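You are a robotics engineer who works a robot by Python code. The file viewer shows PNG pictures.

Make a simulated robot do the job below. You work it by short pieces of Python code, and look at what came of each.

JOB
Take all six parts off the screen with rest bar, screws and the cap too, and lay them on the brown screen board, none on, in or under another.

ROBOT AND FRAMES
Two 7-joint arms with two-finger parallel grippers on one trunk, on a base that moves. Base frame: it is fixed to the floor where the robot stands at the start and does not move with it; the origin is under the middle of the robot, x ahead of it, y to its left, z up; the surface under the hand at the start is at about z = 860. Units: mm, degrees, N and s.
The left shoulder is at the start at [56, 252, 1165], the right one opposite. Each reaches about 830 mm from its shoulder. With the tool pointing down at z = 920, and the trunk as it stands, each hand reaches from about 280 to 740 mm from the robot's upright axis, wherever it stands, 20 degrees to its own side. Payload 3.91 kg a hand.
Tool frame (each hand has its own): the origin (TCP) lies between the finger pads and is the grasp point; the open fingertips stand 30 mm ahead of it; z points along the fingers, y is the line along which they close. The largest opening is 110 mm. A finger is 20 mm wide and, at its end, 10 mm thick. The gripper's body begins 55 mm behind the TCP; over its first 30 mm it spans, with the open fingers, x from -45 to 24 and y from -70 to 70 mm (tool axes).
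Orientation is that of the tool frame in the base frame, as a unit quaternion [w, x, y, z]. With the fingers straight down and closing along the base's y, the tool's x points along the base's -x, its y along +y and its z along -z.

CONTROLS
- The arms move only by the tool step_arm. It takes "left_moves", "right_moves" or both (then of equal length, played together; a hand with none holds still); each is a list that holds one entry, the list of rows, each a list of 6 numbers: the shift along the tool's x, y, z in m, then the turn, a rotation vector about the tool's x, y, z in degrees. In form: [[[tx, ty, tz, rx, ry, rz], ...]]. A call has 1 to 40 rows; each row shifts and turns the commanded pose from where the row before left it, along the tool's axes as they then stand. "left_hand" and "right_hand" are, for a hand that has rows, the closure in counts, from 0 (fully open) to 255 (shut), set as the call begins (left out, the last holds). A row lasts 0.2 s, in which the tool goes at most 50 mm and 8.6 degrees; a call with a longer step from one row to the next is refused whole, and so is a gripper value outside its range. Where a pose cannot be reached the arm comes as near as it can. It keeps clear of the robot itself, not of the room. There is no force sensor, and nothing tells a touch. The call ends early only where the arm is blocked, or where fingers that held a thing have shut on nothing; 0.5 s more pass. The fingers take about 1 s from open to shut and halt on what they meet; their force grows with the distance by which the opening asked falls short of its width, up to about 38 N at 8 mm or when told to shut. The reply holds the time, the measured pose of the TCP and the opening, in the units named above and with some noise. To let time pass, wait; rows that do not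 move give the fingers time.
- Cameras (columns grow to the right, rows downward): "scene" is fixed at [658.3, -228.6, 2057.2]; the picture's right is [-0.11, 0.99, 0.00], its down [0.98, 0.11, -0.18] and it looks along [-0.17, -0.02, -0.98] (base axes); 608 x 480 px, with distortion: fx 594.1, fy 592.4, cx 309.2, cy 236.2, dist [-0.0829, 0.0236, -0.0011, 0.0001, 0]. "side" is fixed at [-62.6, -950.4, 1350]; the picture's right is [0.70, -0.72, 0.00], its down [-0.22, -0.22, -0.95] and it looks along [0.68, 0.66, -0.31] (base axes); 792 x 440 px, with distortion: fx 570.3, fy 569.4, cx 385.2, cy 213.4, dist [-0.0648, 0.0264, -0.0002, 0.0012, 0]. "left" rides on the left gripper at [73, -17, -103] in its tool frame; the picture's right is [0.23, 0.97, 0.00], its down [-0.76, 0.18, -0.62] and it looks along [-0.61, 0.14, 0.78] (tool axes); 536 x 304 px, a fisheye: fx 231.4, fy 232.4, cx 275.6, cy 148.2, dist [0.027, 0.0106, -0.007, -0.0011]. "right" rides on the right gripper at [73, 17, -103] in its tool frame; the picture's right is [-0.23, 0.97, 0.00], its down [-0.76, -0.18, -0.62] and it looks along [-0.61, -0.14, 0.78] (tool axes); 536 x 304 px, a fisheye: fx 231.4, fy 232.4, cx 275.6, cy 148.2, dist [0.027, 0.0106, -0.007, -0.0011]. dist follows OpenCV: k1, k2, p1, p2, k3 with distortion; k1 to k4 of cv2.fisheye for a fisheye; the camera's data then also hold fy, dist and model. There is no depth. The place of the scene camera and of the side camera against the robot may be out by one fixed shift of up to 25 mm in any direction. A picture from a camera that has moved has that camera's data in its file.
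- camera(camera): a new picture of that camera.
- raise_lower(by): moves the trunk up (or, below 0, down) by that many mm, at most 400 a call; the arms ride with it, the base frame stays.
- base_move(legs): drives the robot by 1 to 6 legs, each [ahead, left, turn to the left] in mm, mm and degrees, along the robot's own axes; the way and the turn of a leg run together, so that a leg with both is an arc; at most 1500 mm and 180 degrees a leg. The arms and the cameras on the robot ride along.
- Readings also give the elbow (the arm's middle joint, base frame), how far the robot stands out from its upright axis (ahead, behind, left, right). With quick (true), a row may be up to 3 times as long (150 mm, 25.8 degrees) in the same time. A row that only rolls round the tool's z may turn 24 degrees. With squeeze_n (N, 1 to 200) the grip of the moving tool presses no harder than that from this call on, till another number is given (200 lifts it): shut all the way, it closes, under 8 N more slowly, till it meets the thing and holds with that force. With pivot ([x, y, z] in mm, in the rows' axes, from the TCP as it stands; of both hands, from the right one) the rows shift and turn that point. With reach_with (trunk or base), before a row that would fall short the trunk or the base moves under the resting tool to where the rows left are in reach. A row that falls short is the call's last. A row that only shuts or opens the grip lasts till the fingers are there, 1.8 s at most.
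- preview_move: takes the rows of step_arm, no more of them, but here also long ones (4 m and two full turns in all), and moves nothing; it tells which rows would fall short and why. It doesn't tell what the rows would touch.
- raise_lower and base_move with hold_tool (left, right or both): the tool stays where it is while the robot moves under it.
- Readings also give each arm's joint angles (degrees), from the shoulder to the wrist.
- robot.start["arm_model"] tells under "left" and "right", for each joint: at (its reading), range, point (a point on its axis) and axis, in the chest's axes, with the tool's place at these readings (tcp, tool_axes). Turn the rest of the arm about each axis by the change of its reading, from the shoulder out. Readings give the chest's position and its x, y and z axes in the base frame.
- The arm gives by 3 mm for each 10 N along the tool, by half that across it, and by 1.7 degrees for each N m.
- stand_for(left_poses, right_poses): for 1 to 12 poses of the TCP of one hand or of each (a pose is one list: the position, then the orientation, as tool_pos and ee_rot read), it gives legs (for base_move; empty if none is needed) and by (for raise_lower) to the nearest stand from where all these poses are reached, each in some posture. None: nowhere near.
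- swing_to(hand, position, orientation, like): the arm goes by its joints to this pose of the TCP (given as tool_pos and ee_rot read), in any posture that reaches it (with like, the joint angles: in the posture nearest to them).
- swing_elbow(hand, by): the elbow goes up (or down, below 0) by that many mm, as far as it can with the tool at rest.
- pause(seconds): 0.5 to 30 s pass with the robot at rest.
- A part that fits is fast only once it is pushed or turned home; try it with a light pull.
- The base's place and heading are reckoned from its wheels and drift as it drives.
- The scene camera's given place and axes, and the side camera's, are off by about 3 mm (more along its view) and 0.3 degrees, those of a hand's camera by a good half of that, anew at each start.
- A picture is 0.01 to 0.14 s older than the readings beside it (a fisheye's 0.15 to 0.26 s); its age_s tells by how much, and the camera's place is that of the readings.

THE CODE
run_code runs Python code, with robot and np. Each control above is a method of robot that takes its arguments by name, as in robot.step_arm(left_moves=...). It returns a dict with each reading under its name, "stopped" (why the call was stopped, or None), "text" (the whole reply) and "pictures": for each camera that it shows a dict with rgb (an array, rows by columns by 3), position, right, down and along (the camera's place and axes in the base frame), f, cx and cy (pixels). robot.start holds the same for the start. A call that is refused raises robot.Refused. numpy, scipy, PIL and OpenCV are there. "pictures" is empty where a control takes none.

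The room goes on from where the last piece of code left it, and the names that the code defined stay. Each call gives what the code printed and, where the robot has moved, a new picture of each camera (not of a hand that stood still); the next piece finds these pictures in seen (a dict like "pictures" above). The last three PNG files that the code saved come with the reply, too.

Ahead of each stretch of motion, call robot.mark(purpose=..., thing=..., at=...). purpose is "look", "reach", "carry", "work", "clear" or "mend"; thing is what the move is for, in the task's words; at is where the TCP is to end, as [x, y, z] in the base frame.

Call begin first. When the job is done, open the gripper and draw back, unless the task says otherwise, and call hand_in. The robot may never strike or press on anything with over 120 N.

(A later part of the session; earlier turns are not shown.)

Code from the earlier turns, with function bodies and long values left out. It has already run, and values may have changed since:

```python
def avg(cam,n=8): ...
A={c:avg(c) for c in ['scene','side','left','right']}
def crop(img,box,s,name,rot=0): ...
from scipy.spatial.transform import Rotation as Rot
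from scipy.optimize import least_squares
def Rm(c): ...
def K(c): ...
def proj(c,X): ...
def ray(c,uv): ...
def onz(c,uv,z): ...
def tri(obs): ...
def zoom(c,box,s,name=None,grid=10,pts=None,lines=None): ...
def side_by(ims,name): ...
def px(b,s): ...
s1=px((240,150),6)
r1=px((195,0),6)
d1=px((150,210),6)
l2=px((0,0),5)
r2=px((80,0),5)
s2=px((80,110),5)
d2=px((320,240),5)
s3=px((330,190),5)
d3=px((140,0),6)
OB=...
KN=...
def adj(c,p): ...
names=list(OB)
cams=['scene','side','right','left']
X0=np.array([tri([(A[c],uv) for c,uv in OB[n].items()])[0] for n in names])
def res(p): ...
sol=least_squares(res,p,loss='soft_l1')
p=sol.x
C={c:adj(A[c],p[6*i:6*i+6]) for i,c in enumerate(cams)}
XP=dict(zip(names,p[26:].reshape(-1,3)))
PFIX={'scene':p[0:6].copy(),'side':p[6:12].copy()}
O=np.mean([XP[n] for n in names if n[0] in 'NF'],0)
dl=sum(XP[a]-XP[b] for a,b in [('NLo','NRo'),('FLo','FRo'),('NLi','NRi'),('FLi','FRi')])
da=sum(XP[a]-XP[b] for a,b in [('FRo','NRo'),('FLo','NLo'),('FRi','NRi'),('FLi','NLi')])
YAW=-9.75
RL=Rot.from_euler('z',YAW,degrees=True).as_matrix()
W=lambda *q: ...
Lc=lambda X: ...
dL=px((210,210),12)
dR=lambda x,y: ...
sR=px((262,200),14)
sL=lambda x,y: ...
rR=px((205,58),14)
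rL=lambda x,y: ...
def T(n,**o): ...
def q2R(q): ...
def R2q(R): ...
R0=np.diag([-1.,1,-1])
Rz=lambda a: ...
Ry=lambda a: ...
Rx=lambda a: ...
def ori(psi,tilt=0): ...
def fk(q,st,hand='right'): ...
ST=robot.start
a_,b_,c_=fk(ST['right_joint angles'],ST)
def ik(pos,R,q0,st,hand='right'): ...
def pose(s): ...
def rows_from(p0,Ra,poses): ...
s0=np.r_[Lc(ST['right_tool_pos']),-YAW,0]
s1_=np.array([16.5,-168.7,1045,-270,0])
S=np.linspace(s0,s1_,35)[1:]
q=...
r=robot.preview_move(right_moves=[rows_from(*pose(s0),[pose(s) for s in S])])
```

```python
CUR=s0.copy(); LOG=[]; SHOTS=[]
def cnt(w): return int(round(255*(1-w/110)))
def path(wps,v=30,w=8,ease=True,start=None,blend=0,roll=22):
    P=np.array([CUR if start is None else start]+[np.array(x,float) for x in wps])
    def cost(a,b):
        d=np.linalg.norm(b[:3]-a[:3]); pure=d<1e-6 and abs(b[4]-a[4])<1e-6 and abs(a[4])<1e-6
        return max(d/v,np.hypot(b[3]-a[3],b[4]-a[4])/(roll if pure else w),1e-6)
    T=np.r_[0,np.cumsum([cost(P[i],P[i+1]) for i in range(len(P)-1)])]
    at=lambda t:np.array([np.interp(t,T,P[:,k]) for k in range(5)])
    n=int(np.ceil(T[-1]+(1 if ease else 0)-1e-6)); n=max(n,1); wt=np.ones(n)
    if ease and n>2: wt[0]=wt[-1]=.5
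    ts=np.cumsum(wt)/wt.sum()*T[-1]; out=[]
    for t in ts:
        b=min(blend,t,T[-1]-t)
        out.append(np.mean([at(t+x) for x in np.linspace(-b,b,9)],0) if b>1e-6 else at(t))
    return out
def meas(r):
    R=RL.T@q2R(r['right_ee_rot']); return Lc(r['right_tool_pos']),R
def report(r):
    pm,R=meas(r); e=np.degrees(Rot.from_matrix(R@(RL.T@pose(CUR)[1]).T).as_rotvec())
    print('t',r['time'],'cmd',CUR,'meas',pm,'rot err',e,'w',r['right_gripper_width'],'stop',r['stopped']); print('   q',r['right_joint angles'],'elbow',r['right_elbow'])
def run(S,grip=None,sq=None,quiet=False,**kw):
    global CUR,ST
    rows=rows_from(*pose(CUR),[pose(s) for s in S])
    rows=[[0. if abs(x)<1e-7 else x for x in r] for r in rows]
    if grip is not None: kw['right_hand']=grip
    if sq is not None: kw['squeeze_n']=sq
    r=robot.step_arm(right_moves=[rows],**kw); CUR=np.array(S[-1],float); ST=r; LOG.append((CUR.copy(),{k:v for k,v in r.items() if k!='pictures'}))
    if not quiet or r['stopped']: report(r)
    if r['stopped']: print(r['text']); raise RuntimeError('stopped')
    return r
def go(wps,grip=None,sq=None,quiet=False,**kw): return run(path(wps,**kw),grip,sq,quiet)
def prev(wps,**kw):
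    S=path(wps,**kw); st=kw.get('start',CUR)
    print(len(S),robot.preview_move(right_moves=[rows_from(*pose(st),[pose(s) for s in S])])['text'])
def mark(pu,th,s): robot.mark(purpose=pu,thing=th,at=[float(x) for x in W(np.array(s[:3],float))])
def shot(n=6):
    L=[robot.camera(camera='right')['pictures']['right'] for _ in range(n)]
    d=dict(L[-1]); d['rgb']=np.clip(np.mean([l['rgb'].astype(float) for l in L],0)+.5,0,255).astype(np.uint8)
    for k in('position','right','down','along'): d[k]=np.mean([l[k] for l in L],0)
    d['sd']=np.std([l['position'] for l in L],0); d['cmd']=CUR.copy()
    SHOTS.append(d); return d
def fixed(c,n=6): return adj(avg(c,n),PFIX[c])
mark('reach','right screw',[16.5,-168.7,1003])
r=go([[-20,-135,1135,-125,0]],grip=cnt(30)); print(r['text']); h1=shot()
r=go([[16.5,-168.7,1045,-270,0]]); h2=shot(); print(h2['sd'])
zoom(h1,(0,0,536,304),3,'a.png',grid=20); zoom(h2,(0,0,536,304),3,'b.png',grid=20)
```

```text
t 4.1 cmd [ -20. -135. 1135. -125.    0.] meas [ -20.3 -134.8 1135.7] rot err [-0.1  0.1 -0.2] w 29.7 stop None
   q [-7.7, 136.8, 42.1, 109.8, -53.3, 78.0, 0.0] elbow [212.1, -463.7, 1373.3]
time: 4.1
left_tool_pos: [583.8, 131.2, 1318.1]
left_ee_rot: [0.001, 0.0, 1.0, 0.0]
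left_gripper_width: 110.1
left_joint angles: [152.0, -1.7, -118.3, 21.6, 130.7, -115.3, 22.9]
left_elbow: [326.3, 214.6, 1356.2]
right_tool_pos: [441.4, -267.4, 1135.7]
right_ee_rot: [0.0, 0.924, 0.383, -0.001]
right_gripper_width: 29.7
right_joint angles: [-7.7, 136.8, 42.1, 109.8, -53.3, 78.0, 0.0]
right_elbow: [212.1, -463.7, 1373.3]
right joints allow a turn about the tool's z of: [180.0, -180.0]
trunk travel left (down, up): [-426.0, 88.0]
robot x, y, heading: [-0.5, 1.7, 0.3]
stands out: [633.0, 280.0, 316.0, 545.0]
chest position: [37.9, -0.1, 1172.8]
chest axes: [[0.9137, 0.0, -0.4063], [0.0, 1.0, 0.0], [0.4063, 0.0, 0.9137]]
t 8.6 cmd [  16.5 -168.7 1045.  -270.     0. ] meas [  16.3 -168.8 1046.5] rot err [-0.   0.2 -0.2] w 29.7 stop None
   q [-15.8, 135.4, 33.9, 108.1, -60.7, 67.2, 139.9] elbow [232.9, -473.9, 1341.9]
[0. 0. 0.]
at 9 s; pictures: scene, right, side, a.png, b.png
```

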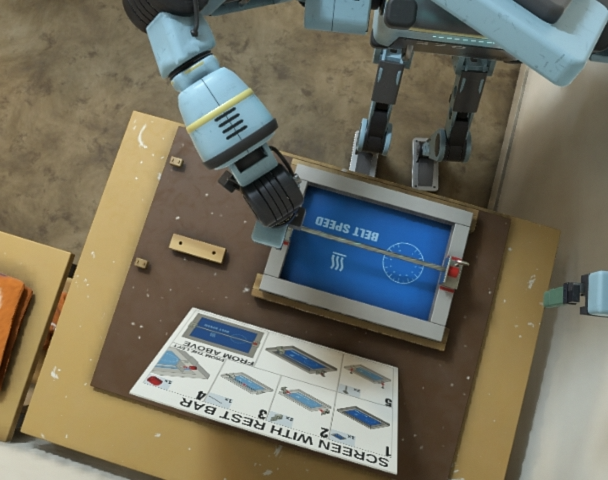

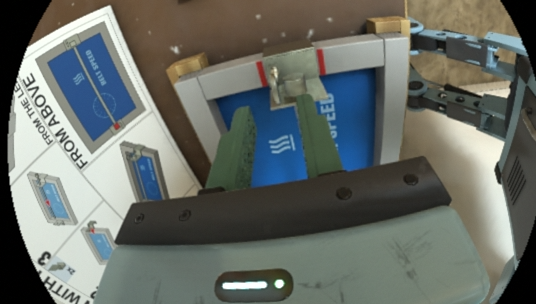

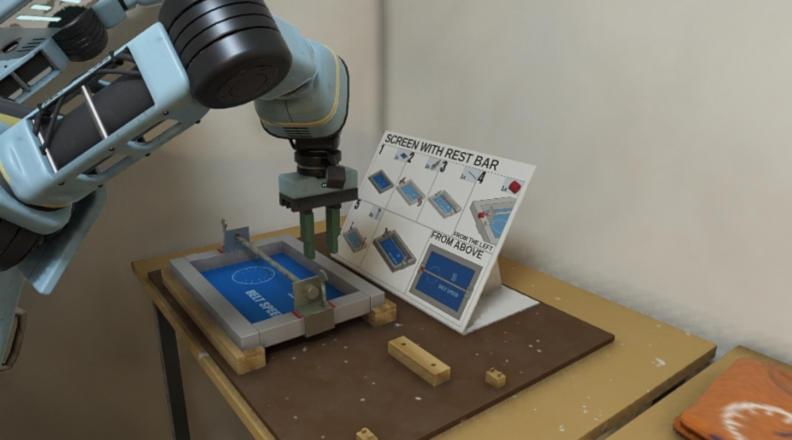

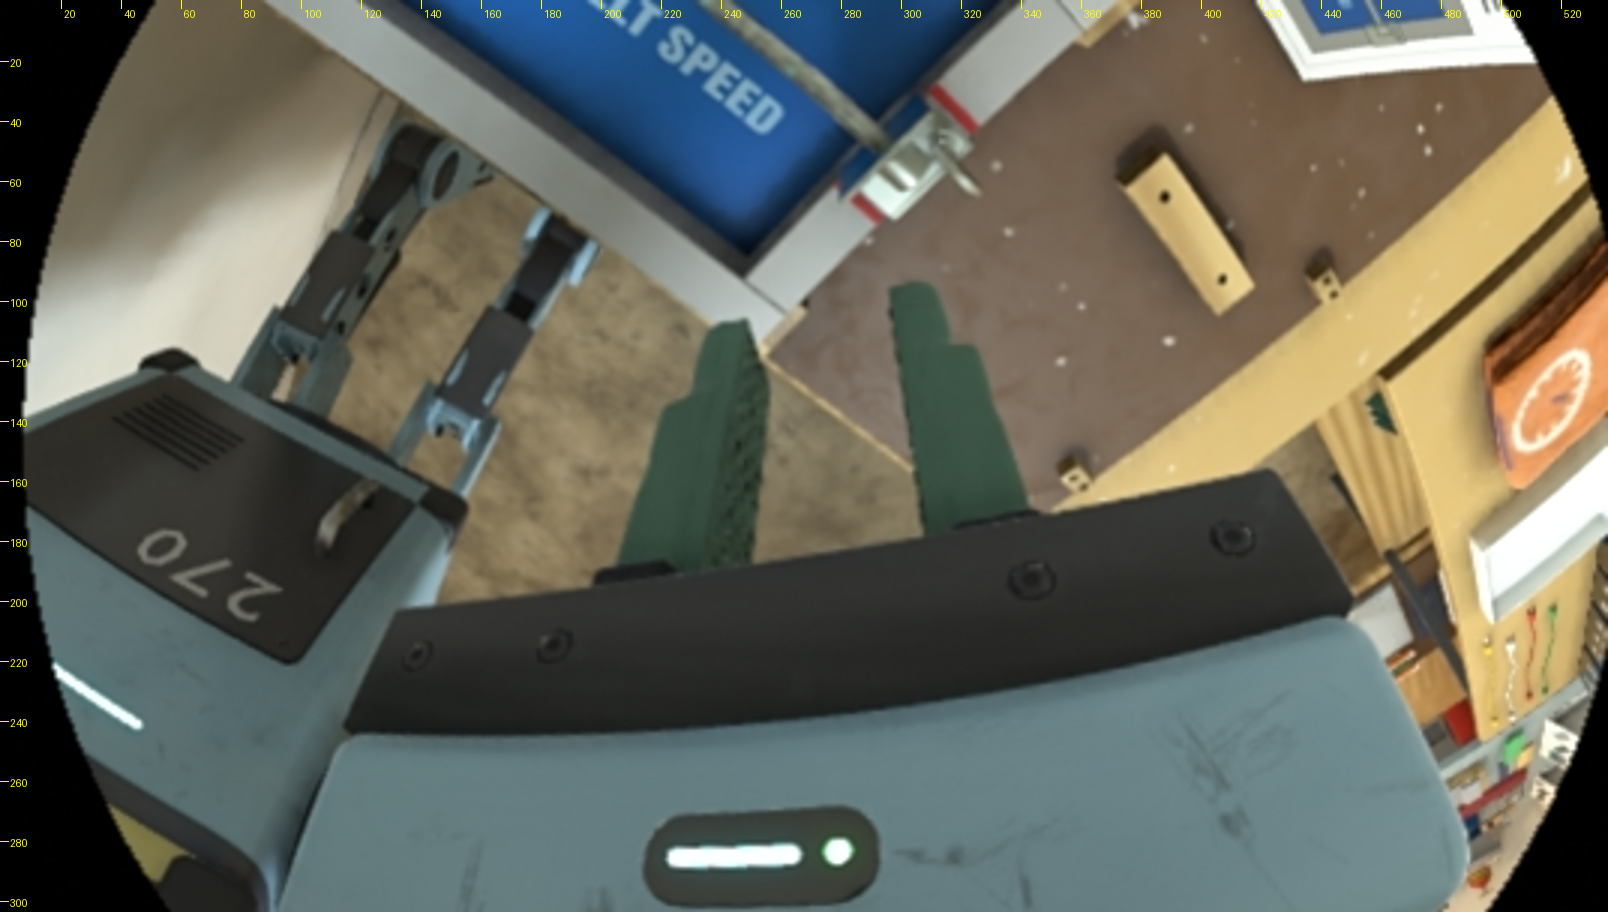

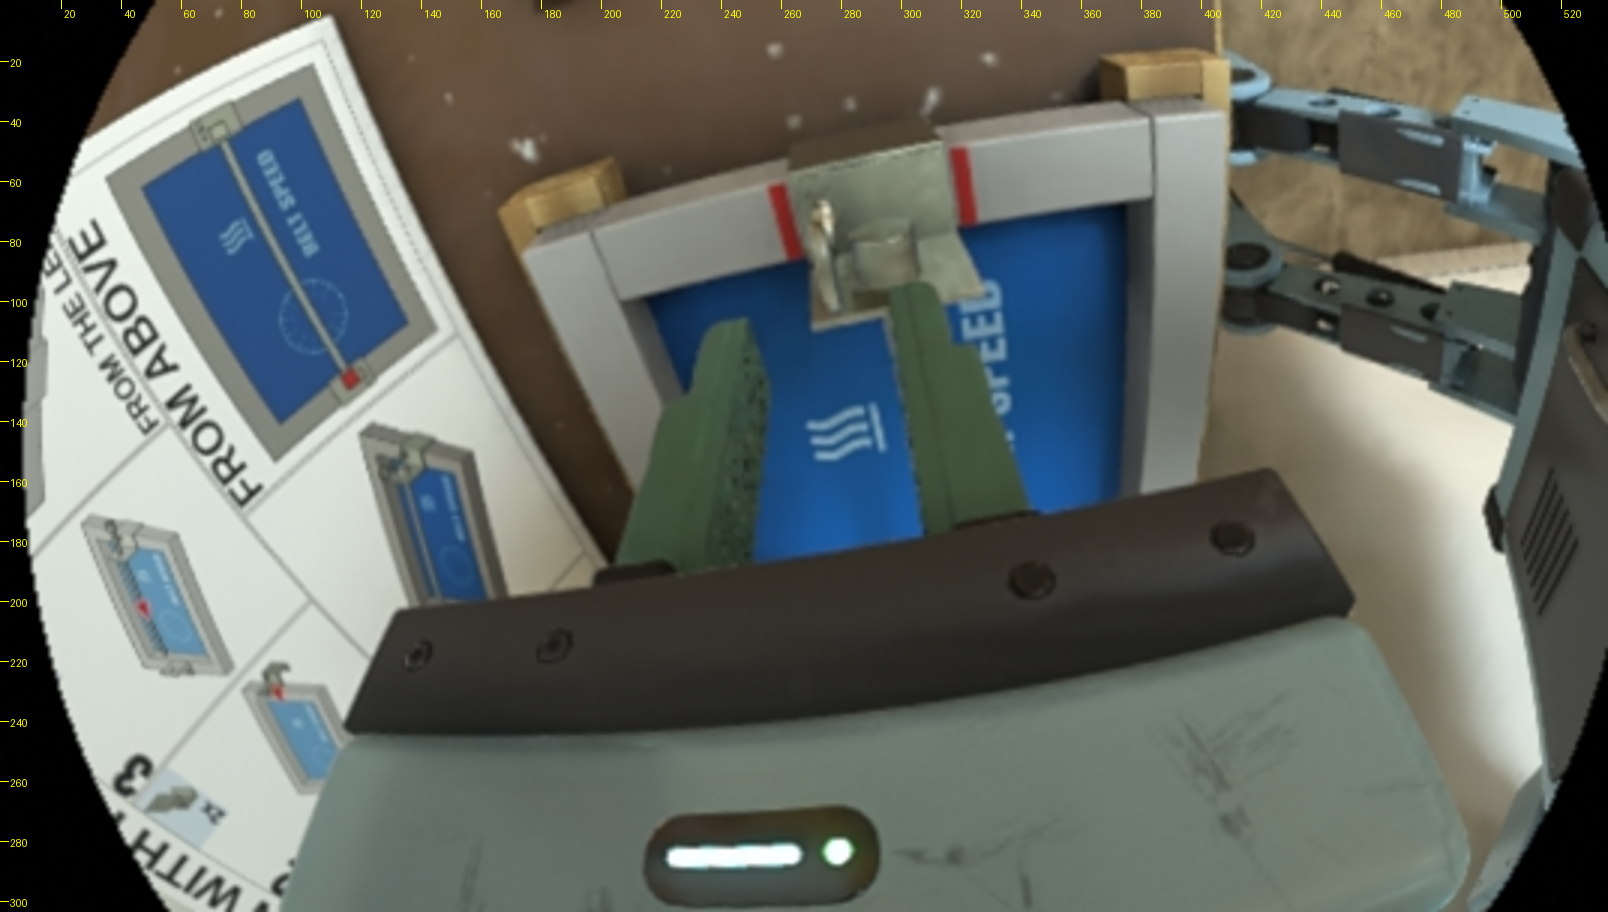

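```python
def adjh(c,ph):
    M=Rm(c).T; return adj(c,np.r_[M@ph[:3],M@ph[3:]])
M=Rm(A['right']); PH=np.r_[M@p[12:15],M@p[15:18]]
H1,H2=adjh(h1,PH),adjh(h2,PH)
allp=np.array(list(XP.values()))
zoom(H1,(230,10,430,130),8,'a.png',pts=allp)
zoom(H2,(160,5,420,125),6,'b.png',pts=allp)
sd=fixed('side')
side_by([zoom(H2,(255,35,335,115),10),zoom(sd,(290,230,350,310),10,pts=[W(16.3+a,-168.8+l,1016.5) for a in(-25,-15,15,25) for l in(-10,10)])],'c.png')
```

```text
at 9 s; pictures: a.png, b.png, c.png
```

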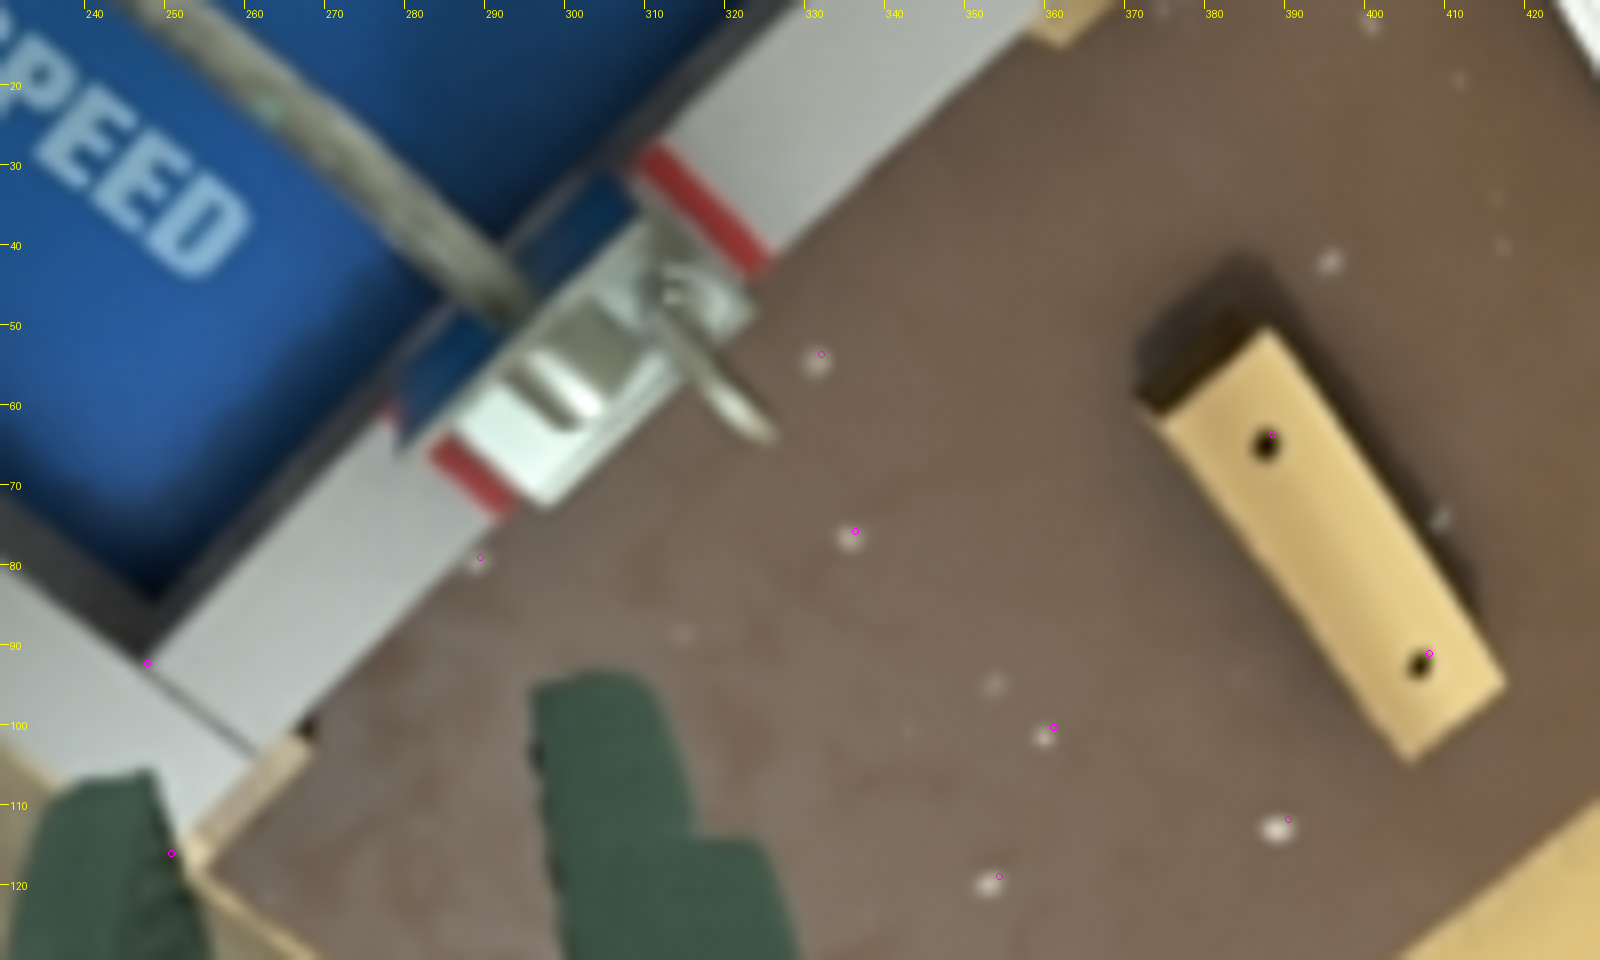

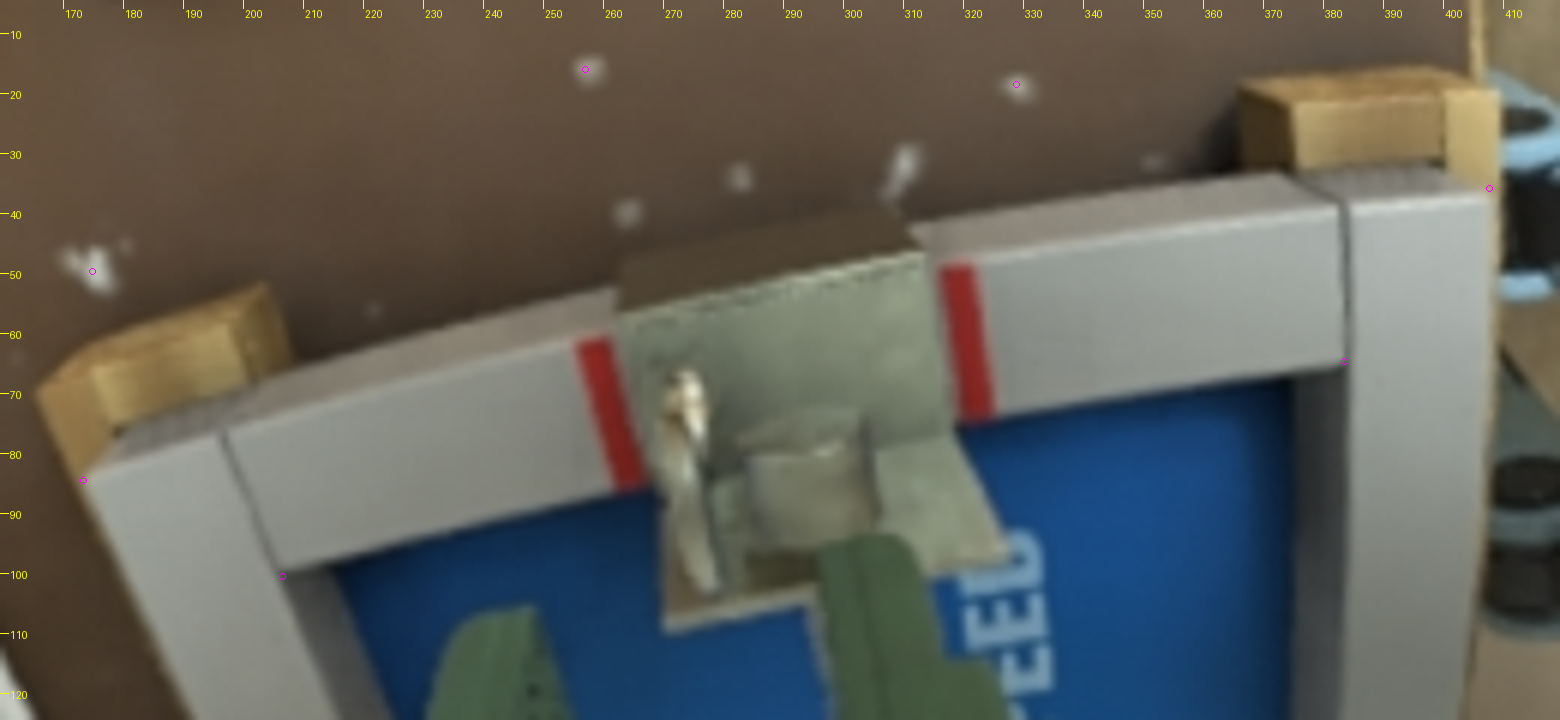

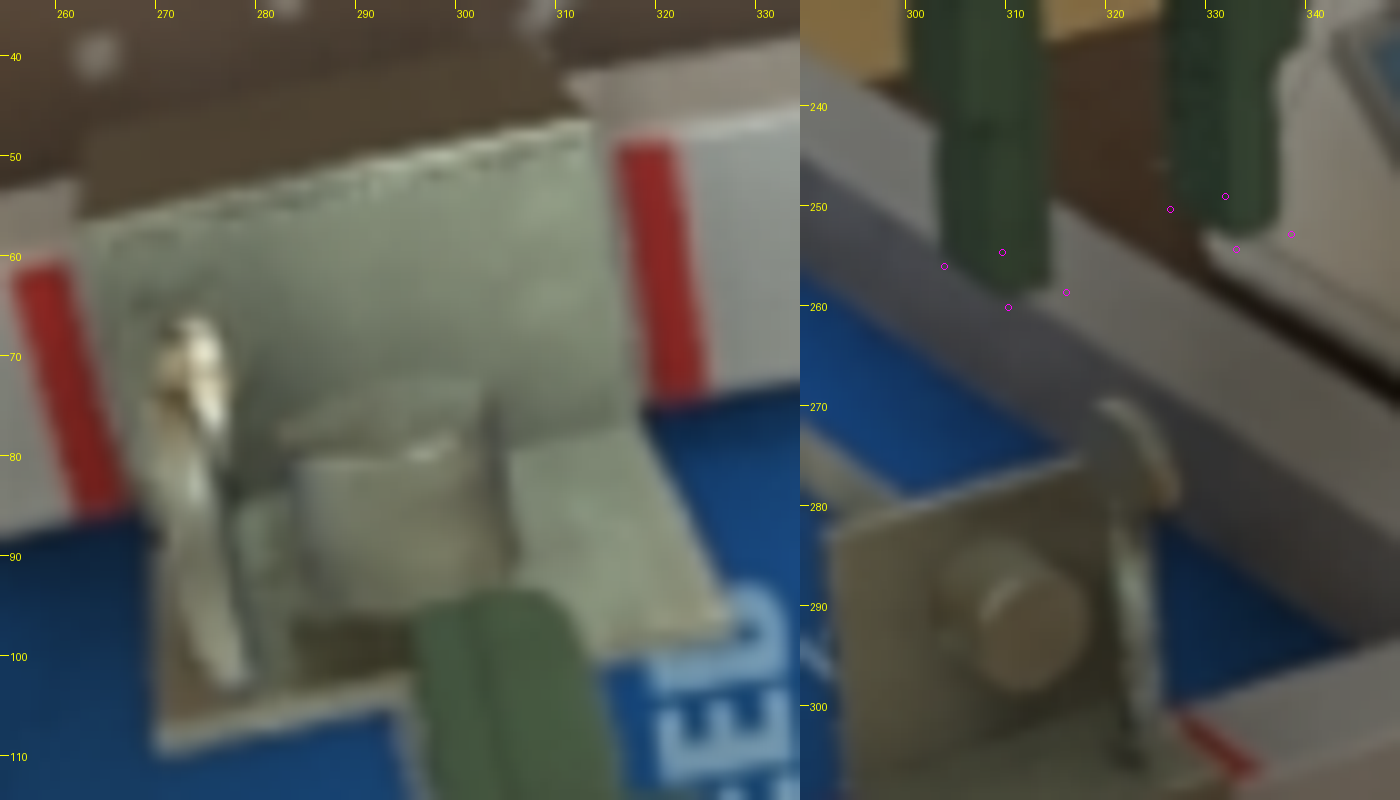

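```python
e1=px((230,10),8); e2=px((160,5),6); e3=px((255,35),10); e4=lambda x,y:px((290,230),10)(x-800,y)
A['h1']=h1; A['h2']=h2
for n,uv in dict(k1=e1(817,362),k2=e1(476,562),k6=e1(850,538),k7=e1(1044,737),k4=e1(1277,829),k5=e1(988,884),h1=e1(1419,665),h2=e1(1266,444),NRi=e1(144,666)).items(): OB[n]['h1']=uv
for n,uv in dict(k1=e2(589,70),k2=e2(1018,87),k3=e2(93,269),NRo=e2(1488,191),NRi=e2(1348,361),FRo=e2(83,477),FRi=e2(281,572)).items(): OB[n]['h2']=uv
OB['cN']=dict(side=dR(833,658),right=rR(183,210),scene=sR(255,158),h1=e1(546,511),h2=e3(594,117))
OB['cF']=dict(side=dR(1180,548),scene=sR(152,510),h1=e1(757,313),h2=e3(78,220))
OB['shR']=dict(side=dR(1050,165),scene=sR(247,392),right=rR(260,668),h1=e1(711,373))
KN+=[('side',e4(1008,297),W(16.3-25,-178.8,1016.5)),('side',e4(1052,285),W(16.3-15,-178.8,1016.5)),('side',e4(1280,228),W(16.3+25,-178.8,1016.5))]
def bundle():
    global C,XP,PH,PFIX
    names=list(OB); hs=[k for k in A if k=='right' or k[0]=='h']
    def cams_(p):
        C={c:adj(A[c],p[6*i:6*i+6]) for i,c in enumerate(['scene','side','left'])}
        for j,h in enumerate(hs): C[h]=adj(adjh(A[h],p[18:24]),p[26+6*j:32+6*j])
        return C
    n0=26+6*len(hs)
    idx={c:[i for i,n in enumerate(names) if c in OB[n]] for c in A}; uv={c:np.array([OB[names[i]][c] for i in idx[c]]) for c in A}
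    kk=[i for i,n in enumerate(names) if n[0]=='k']; ff=[i for i,n in enumerate(names) if n[0] in 'NF']
    def res(p):
        C=cams_(p); X=p[n0:].reshape(-1,3)
        r=[((proj(C[c],X[idx[c]])-uv[c])/.3).ravel() for c in A]
        r+=[(X[kk,2]-p[24])/.3,(X[ff,2]-p[25])/.3]+[(proj(C[c],x)[0]-u) for c,u,x in KN]
        r.append(p[:24]/np.repeat([14,.3,14,.3,1.5,.2,1.5,.2],3)); r.append(p[26:n0]/np.tile(np.repeat([.3,.07],3),len(hs)))
        return np.concatenate(r)
    X0=np.array([tri([(C.get(c,A[c]),u) for c,u in OB[n].items()])[0] for n in names])
    s=least_squares(res,np.r_[PFIX['scene'],PFIX['side'],np.zeros(12),873,924,np.zeros(6*len(hs)),X0.ravel()],loss='soft_l1',x_scale='jac'); p=s.x
    C=cams_(p); XP=dict(zip(names,p[n0:].reshape(-1,3))); PH=p[18:24].copy(); PFIX={'scene':p[0:6].copy(),'side':p[6:12].copy()}
    print(np.round(p[:24].reshape(4,6),2).tolist(),p[24:26],np.round(p[26:n0].reshape(-1,6),2).tolist(),s.cost)
bundle()
for n in XP:
    if n[0] not in 'kt': print(n,Lc(XP[n]))
def ell(c,rl,rz,a=0): return [W(np.array(c)+[a,rl*np.cos(t),rz*np.sin(t)]) for t in np.linspace(0,2*np.pi,25)]
c0=Lc(XP['shR']); Ls=[ell(c0,11,8.5),[W(c0[0],c0[1],928),W(c0)]]
side_by([zoom(C['h2'],(255,55,305,115),10,lines=Ls),zoom(C['h1'],(290,25,340,85),10,lines=Ls),zoom(C['side'],(295,255,345,315),10,lines=Ls)],'a.png')
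pm=np.array(ST['right_tool_pos']); Rt=q2R(ST['right_ee_rot'])
zoom(C['h2'],(220,80,330,150),10,'b.png',pts=[pm+Rt@[x,y,30] for x in(-10,10) for y in(-24.85,-14.85,14.85,24.85)])
```

```text
[[12.12, -1.88, -8.31, 0.05, 0.01, -0.16], [16.84, 2.99, 0.6, 0.08, -0.04, 0.08], [-0.73, 0.39, -0.01, 0.21, 0.16, -0.2], [0.33, 0.28, -3.65, 0.13, 0.2, 0.01]] [872.6 923.5] [[-0.01, 0.02, 0.03, 0.0, 0.0, -0.19], [0.01, -0.03, 0.12, -0.01, -0.01, 0.24], [0.03, -0.03, -0.1, -0.01, 0.01, 0.01]] 39.22872435225118
NRo [-128.6 -178.5  923.4]
NLo [-128.7  178.8  923.6]
FRo [ 128.3 -179.2  923.6]
FLo [128.6 179.1 923.4]
NRi [ -99.3 -149.6  923.6]
NLi [-98.1 148.9 923.5]
FRi [  98.5 -150.1  923.7]
FLi [ 98.4 149.6 923.5]
circ [  0.   74.5 896.3]
h1 [  83.9 -358.8  892.3]
h2 [  84.1 -289.2  892.3]
sred [ 229.5 -155.7  932.6]
sBL [198.1 120.  877.3]
cN [ -26.  -182.5  927.8]
cF [  25.2 -182.9  927.9]
shR [  16.2 -168.6  980.5]
at 9 s; pictures: a.png, b.png
```

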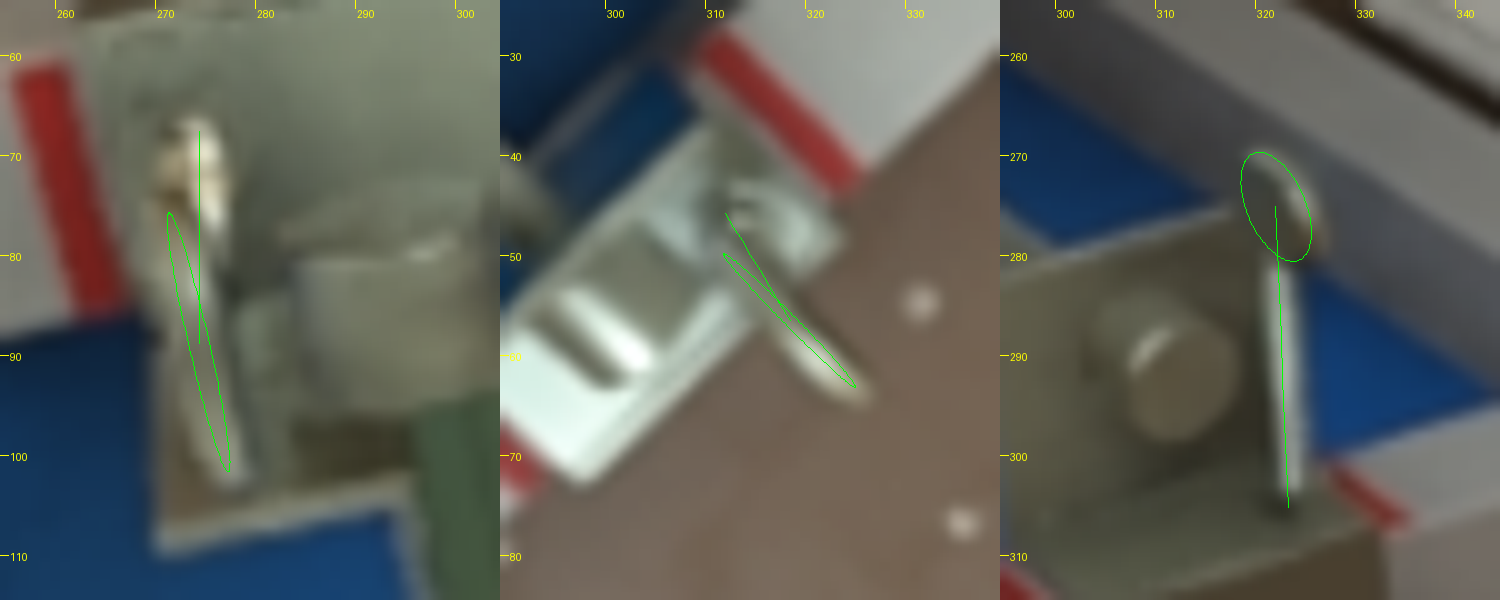

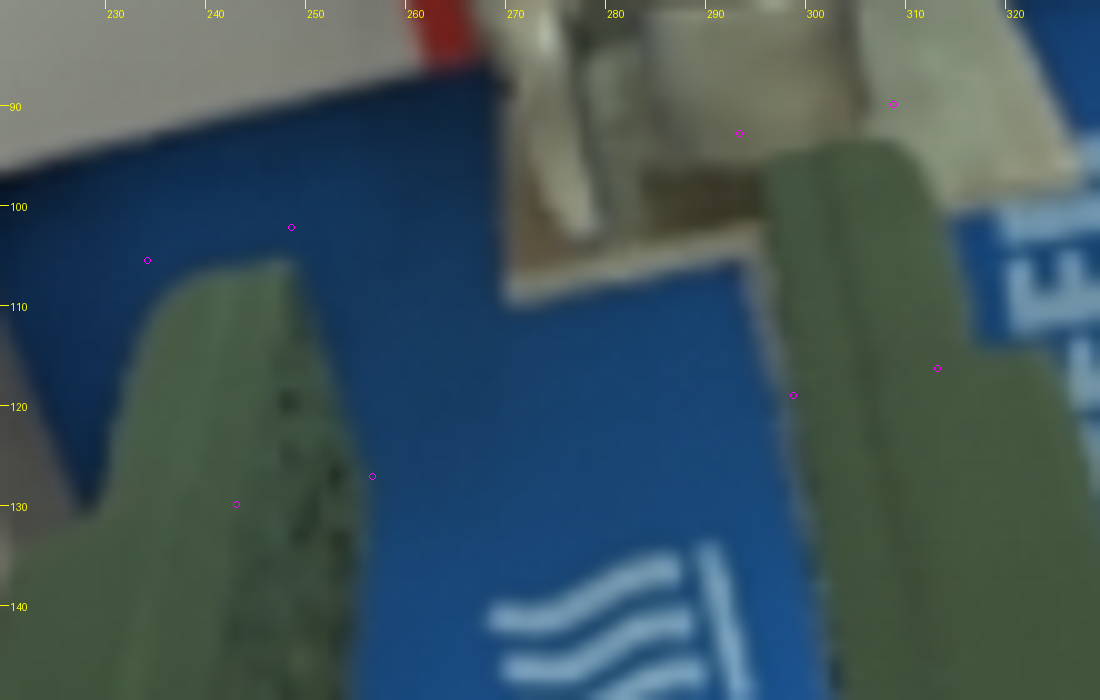

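```python
r=go([[16.5,-168.7,1002.5,-270,0]],v=15)
r=run([CUR.copy()],grip=255,sq=200); print(r['text'])
g1=adjh(shot(),PH); sd1=fixed('side')
side_by([zoom(g1,(230,60,330,160),8),zoom(sd1,(285,245,355,325),10)],'a.png')
```

```text
t 9.7 cmd [  16.5 -168.7 1002.5 -270.     0. ] meas [  16.7 -168.1 1003.1] rot err [0.1 0.1 0.1] w 29.7 stop None
   q [-20.0, 136.1, 31.7, 109.2, -64.0, 61.3, 141.5] elbow [246.7, -473.0, 1329.0]
t 10.4 cmd [  16.5 -168.7 1002.5 -270.     0. ] meas [  17.  -167.7 1004.1] rot err [ 0.1 -0.1  0.1] w 3.1 stop None
   q [-19.9, 136.1, 31.7, 109.2, -64.1, 61.2, 141.5] elbow [247.2, -473.2, 1330.8]
time: 10.4
left_tool_pos: [583.8, 131.2, 1318.2]
left_ee_rot: [0.001, 0.0, 1.0, 0.0]
left_gripper_width: 110.1
left_joint angles: [152.0, -1.6, -118.3, 21.9, 130.7, -115.1, 23.1]
left_elbow: [325.9, 214.5, 1357.5]
right_tool_pos: [472.5, -306.1, 1004.1]
right_ee_rot: [0.001, -0.645, 0.764, 0.0]
right_gripper_width: 3.1
right_joint angles: [-19.9, 136.1, 31.7, 109.2, -64.1, 61.2, 141.5]
right_elbow: [247.2, -473.2, 1330.8]
right joints allow a turn about the tool's z of: [30.0, -320.0]
trunk travel left (down, up): [-426.0, 88.0]
robot x, y, heading: [-0.5, 1.7, 0.3]
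stands out: [633.0, 280.0, 316.0, 552.0]
chest position: [38.6, 0.1, 1173.6]
chest axes: [[0.9142, 0.0, -0.4052], [0.0, 1.0, 0.0], [0.4052, 0.0, 0.9142]]
at 11 s; pictures: scene, right, side, a.png
```

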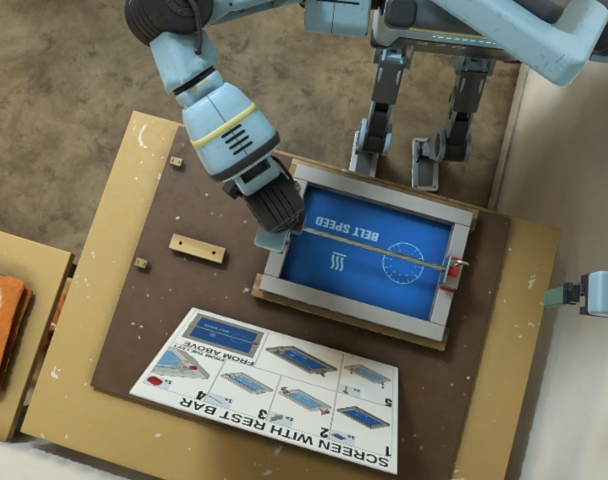

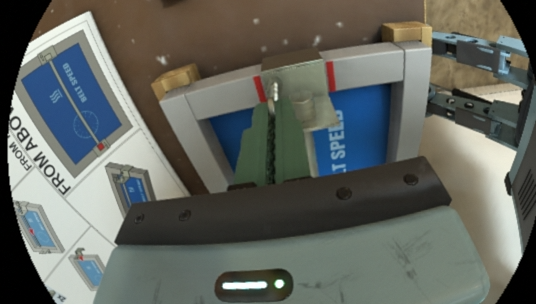

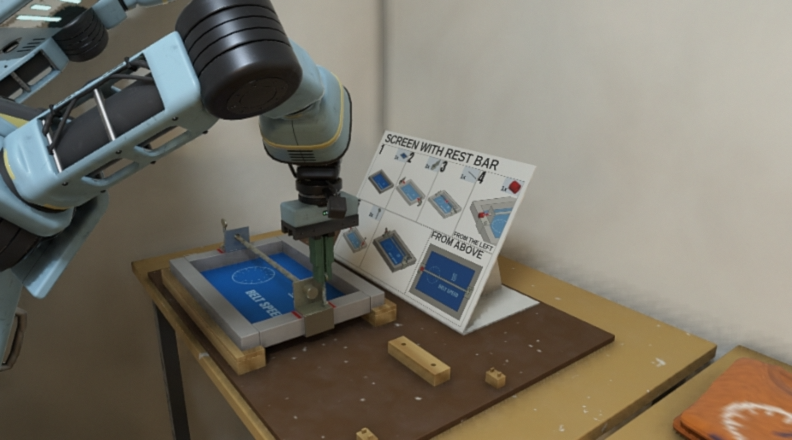

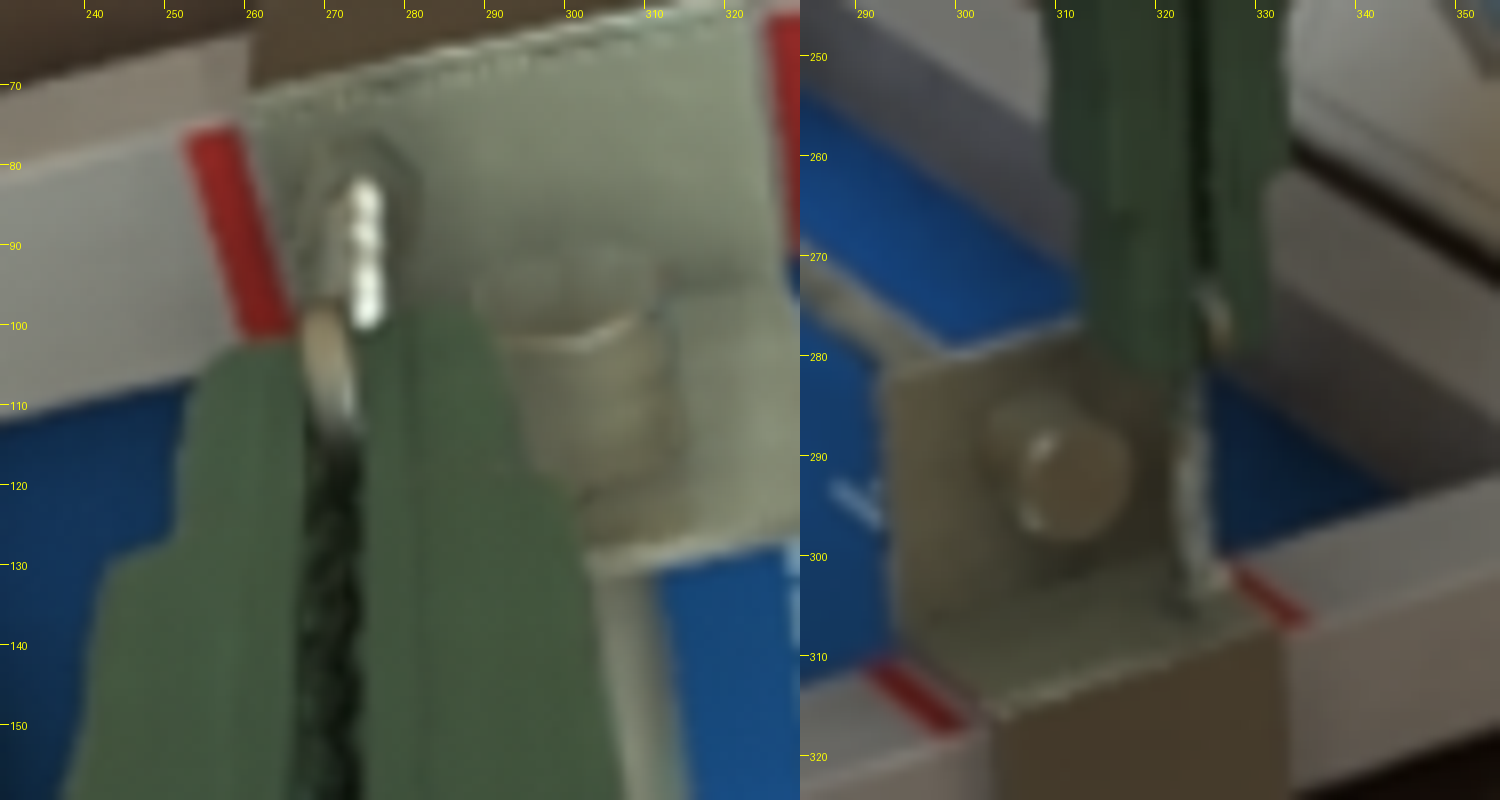

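```python
mark('work','right screw',CUR)
r=go([[16.5,-168.7,1002.5,38,0]],roll=20)
g2=adjh(shot(),PH); sd2=fixed('side')
side_by([zoom(g2,(230,60,330,160),8),zoom(sd2,(285,245,355,325),10)],'a.png')
print(r['chest position'])
```

```text
t 14.7 cmd [  16.5 -168.7 1002.5   38.     0. ] meas [  17.9 -169.7 1003.5] rot err [-0.5 -0.6  0.2] w 2.6 stop None
   q [-38.3, 124.4, 59.2, 109.5, -78.6, 78.4, -159.7] elbow [248.0, -510.1, 1251.0]
[38.7, -0.2, 1173.6]
at 15 s; pictures: scene, right, side, a.png
```

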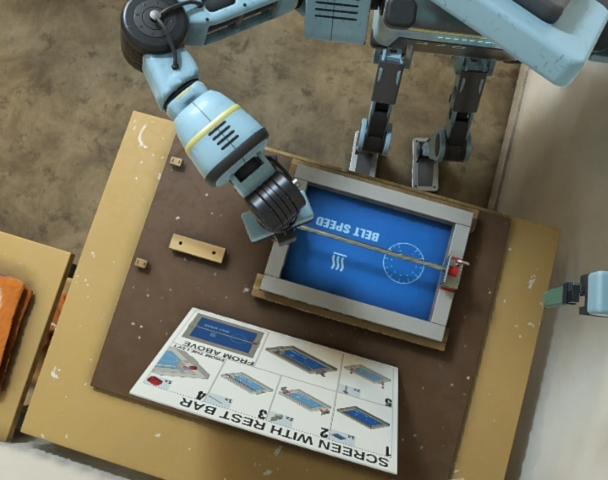

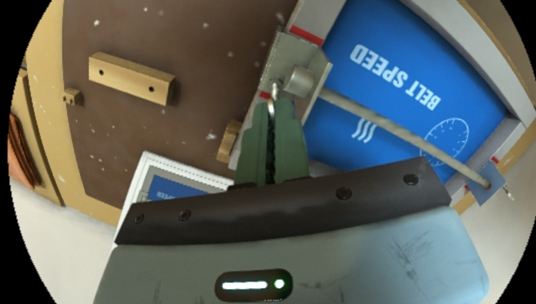

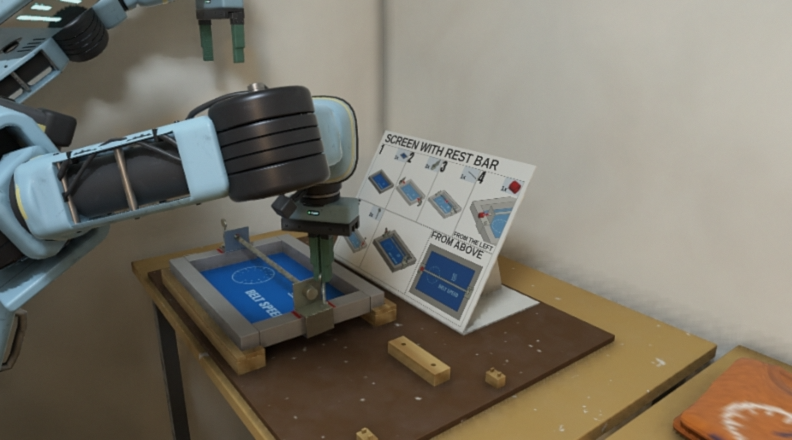

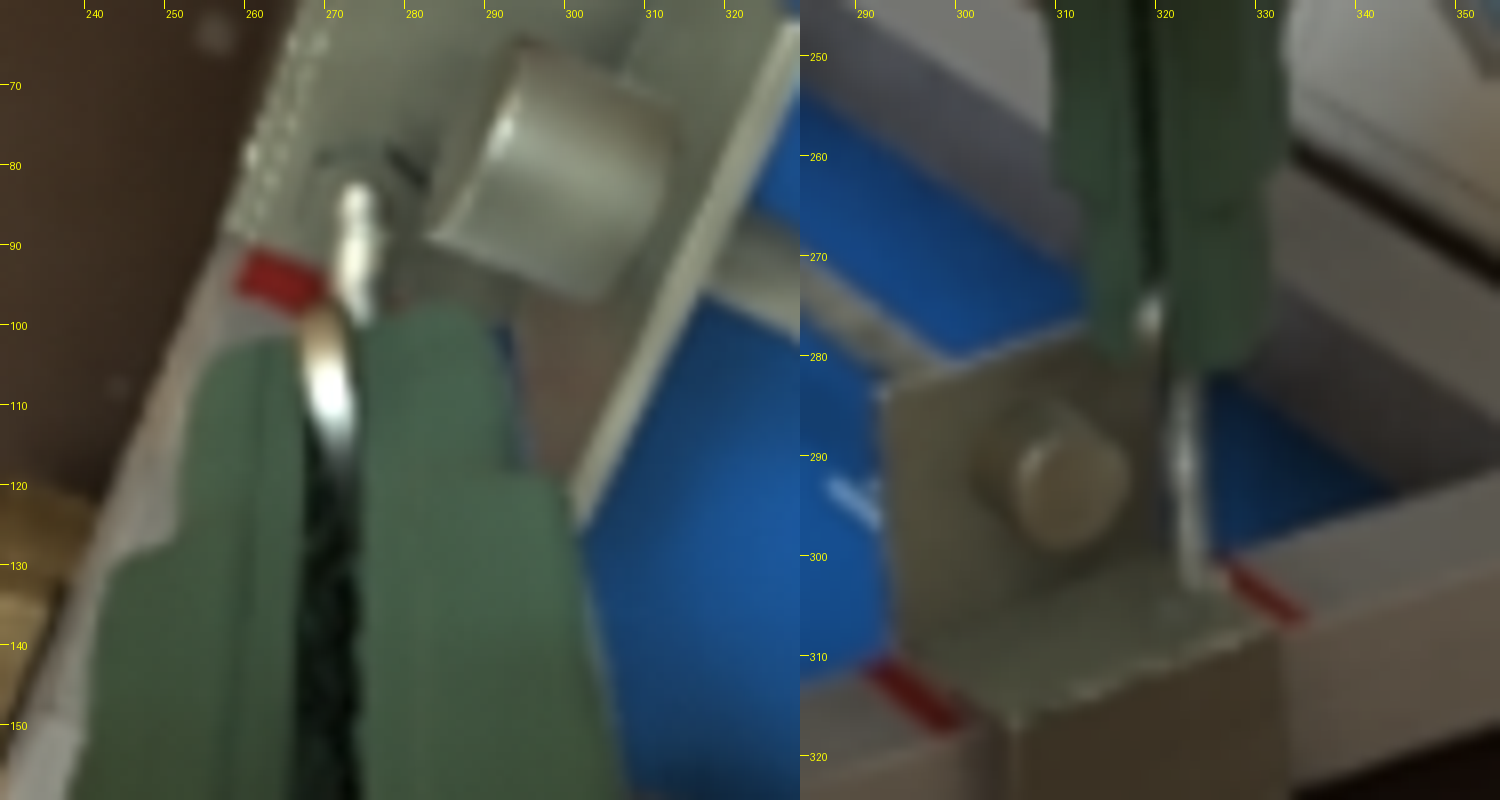

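```python
mark('work','right screw',[16.5,-168.7,1006.5])
r=go([[16.5,-168.7,1006.5,38,0]],v=2,ease=False)
g3=adjh(shot(),PH); sd3=fixed('side')
side_by([zoom(s,(280,255,345,345),8) for s in (sd1,sd2,sd3)],'a.png')
side_by([zoom(s,(240,30,340,130),8) for s in (g2,g3)],'b.png')
print(r['chest position'])
```

```text
t 15.3 cmd [  16.5 -168.7 1006.5   38.     0. ] meas [  16.4 -169.1 1004.3] rot err [-0.4 -0.4 -0.1] w 2.6 stop None
   q [-38.0, 124.4, 59.1, 109.5, -78.1, 78.6, -159.7] elbow [247.6, -514.5, 1251.4]
[39.0, -0.3, 1173.5]
at 15 s; pictures: scene, side, a.png, b.png
```

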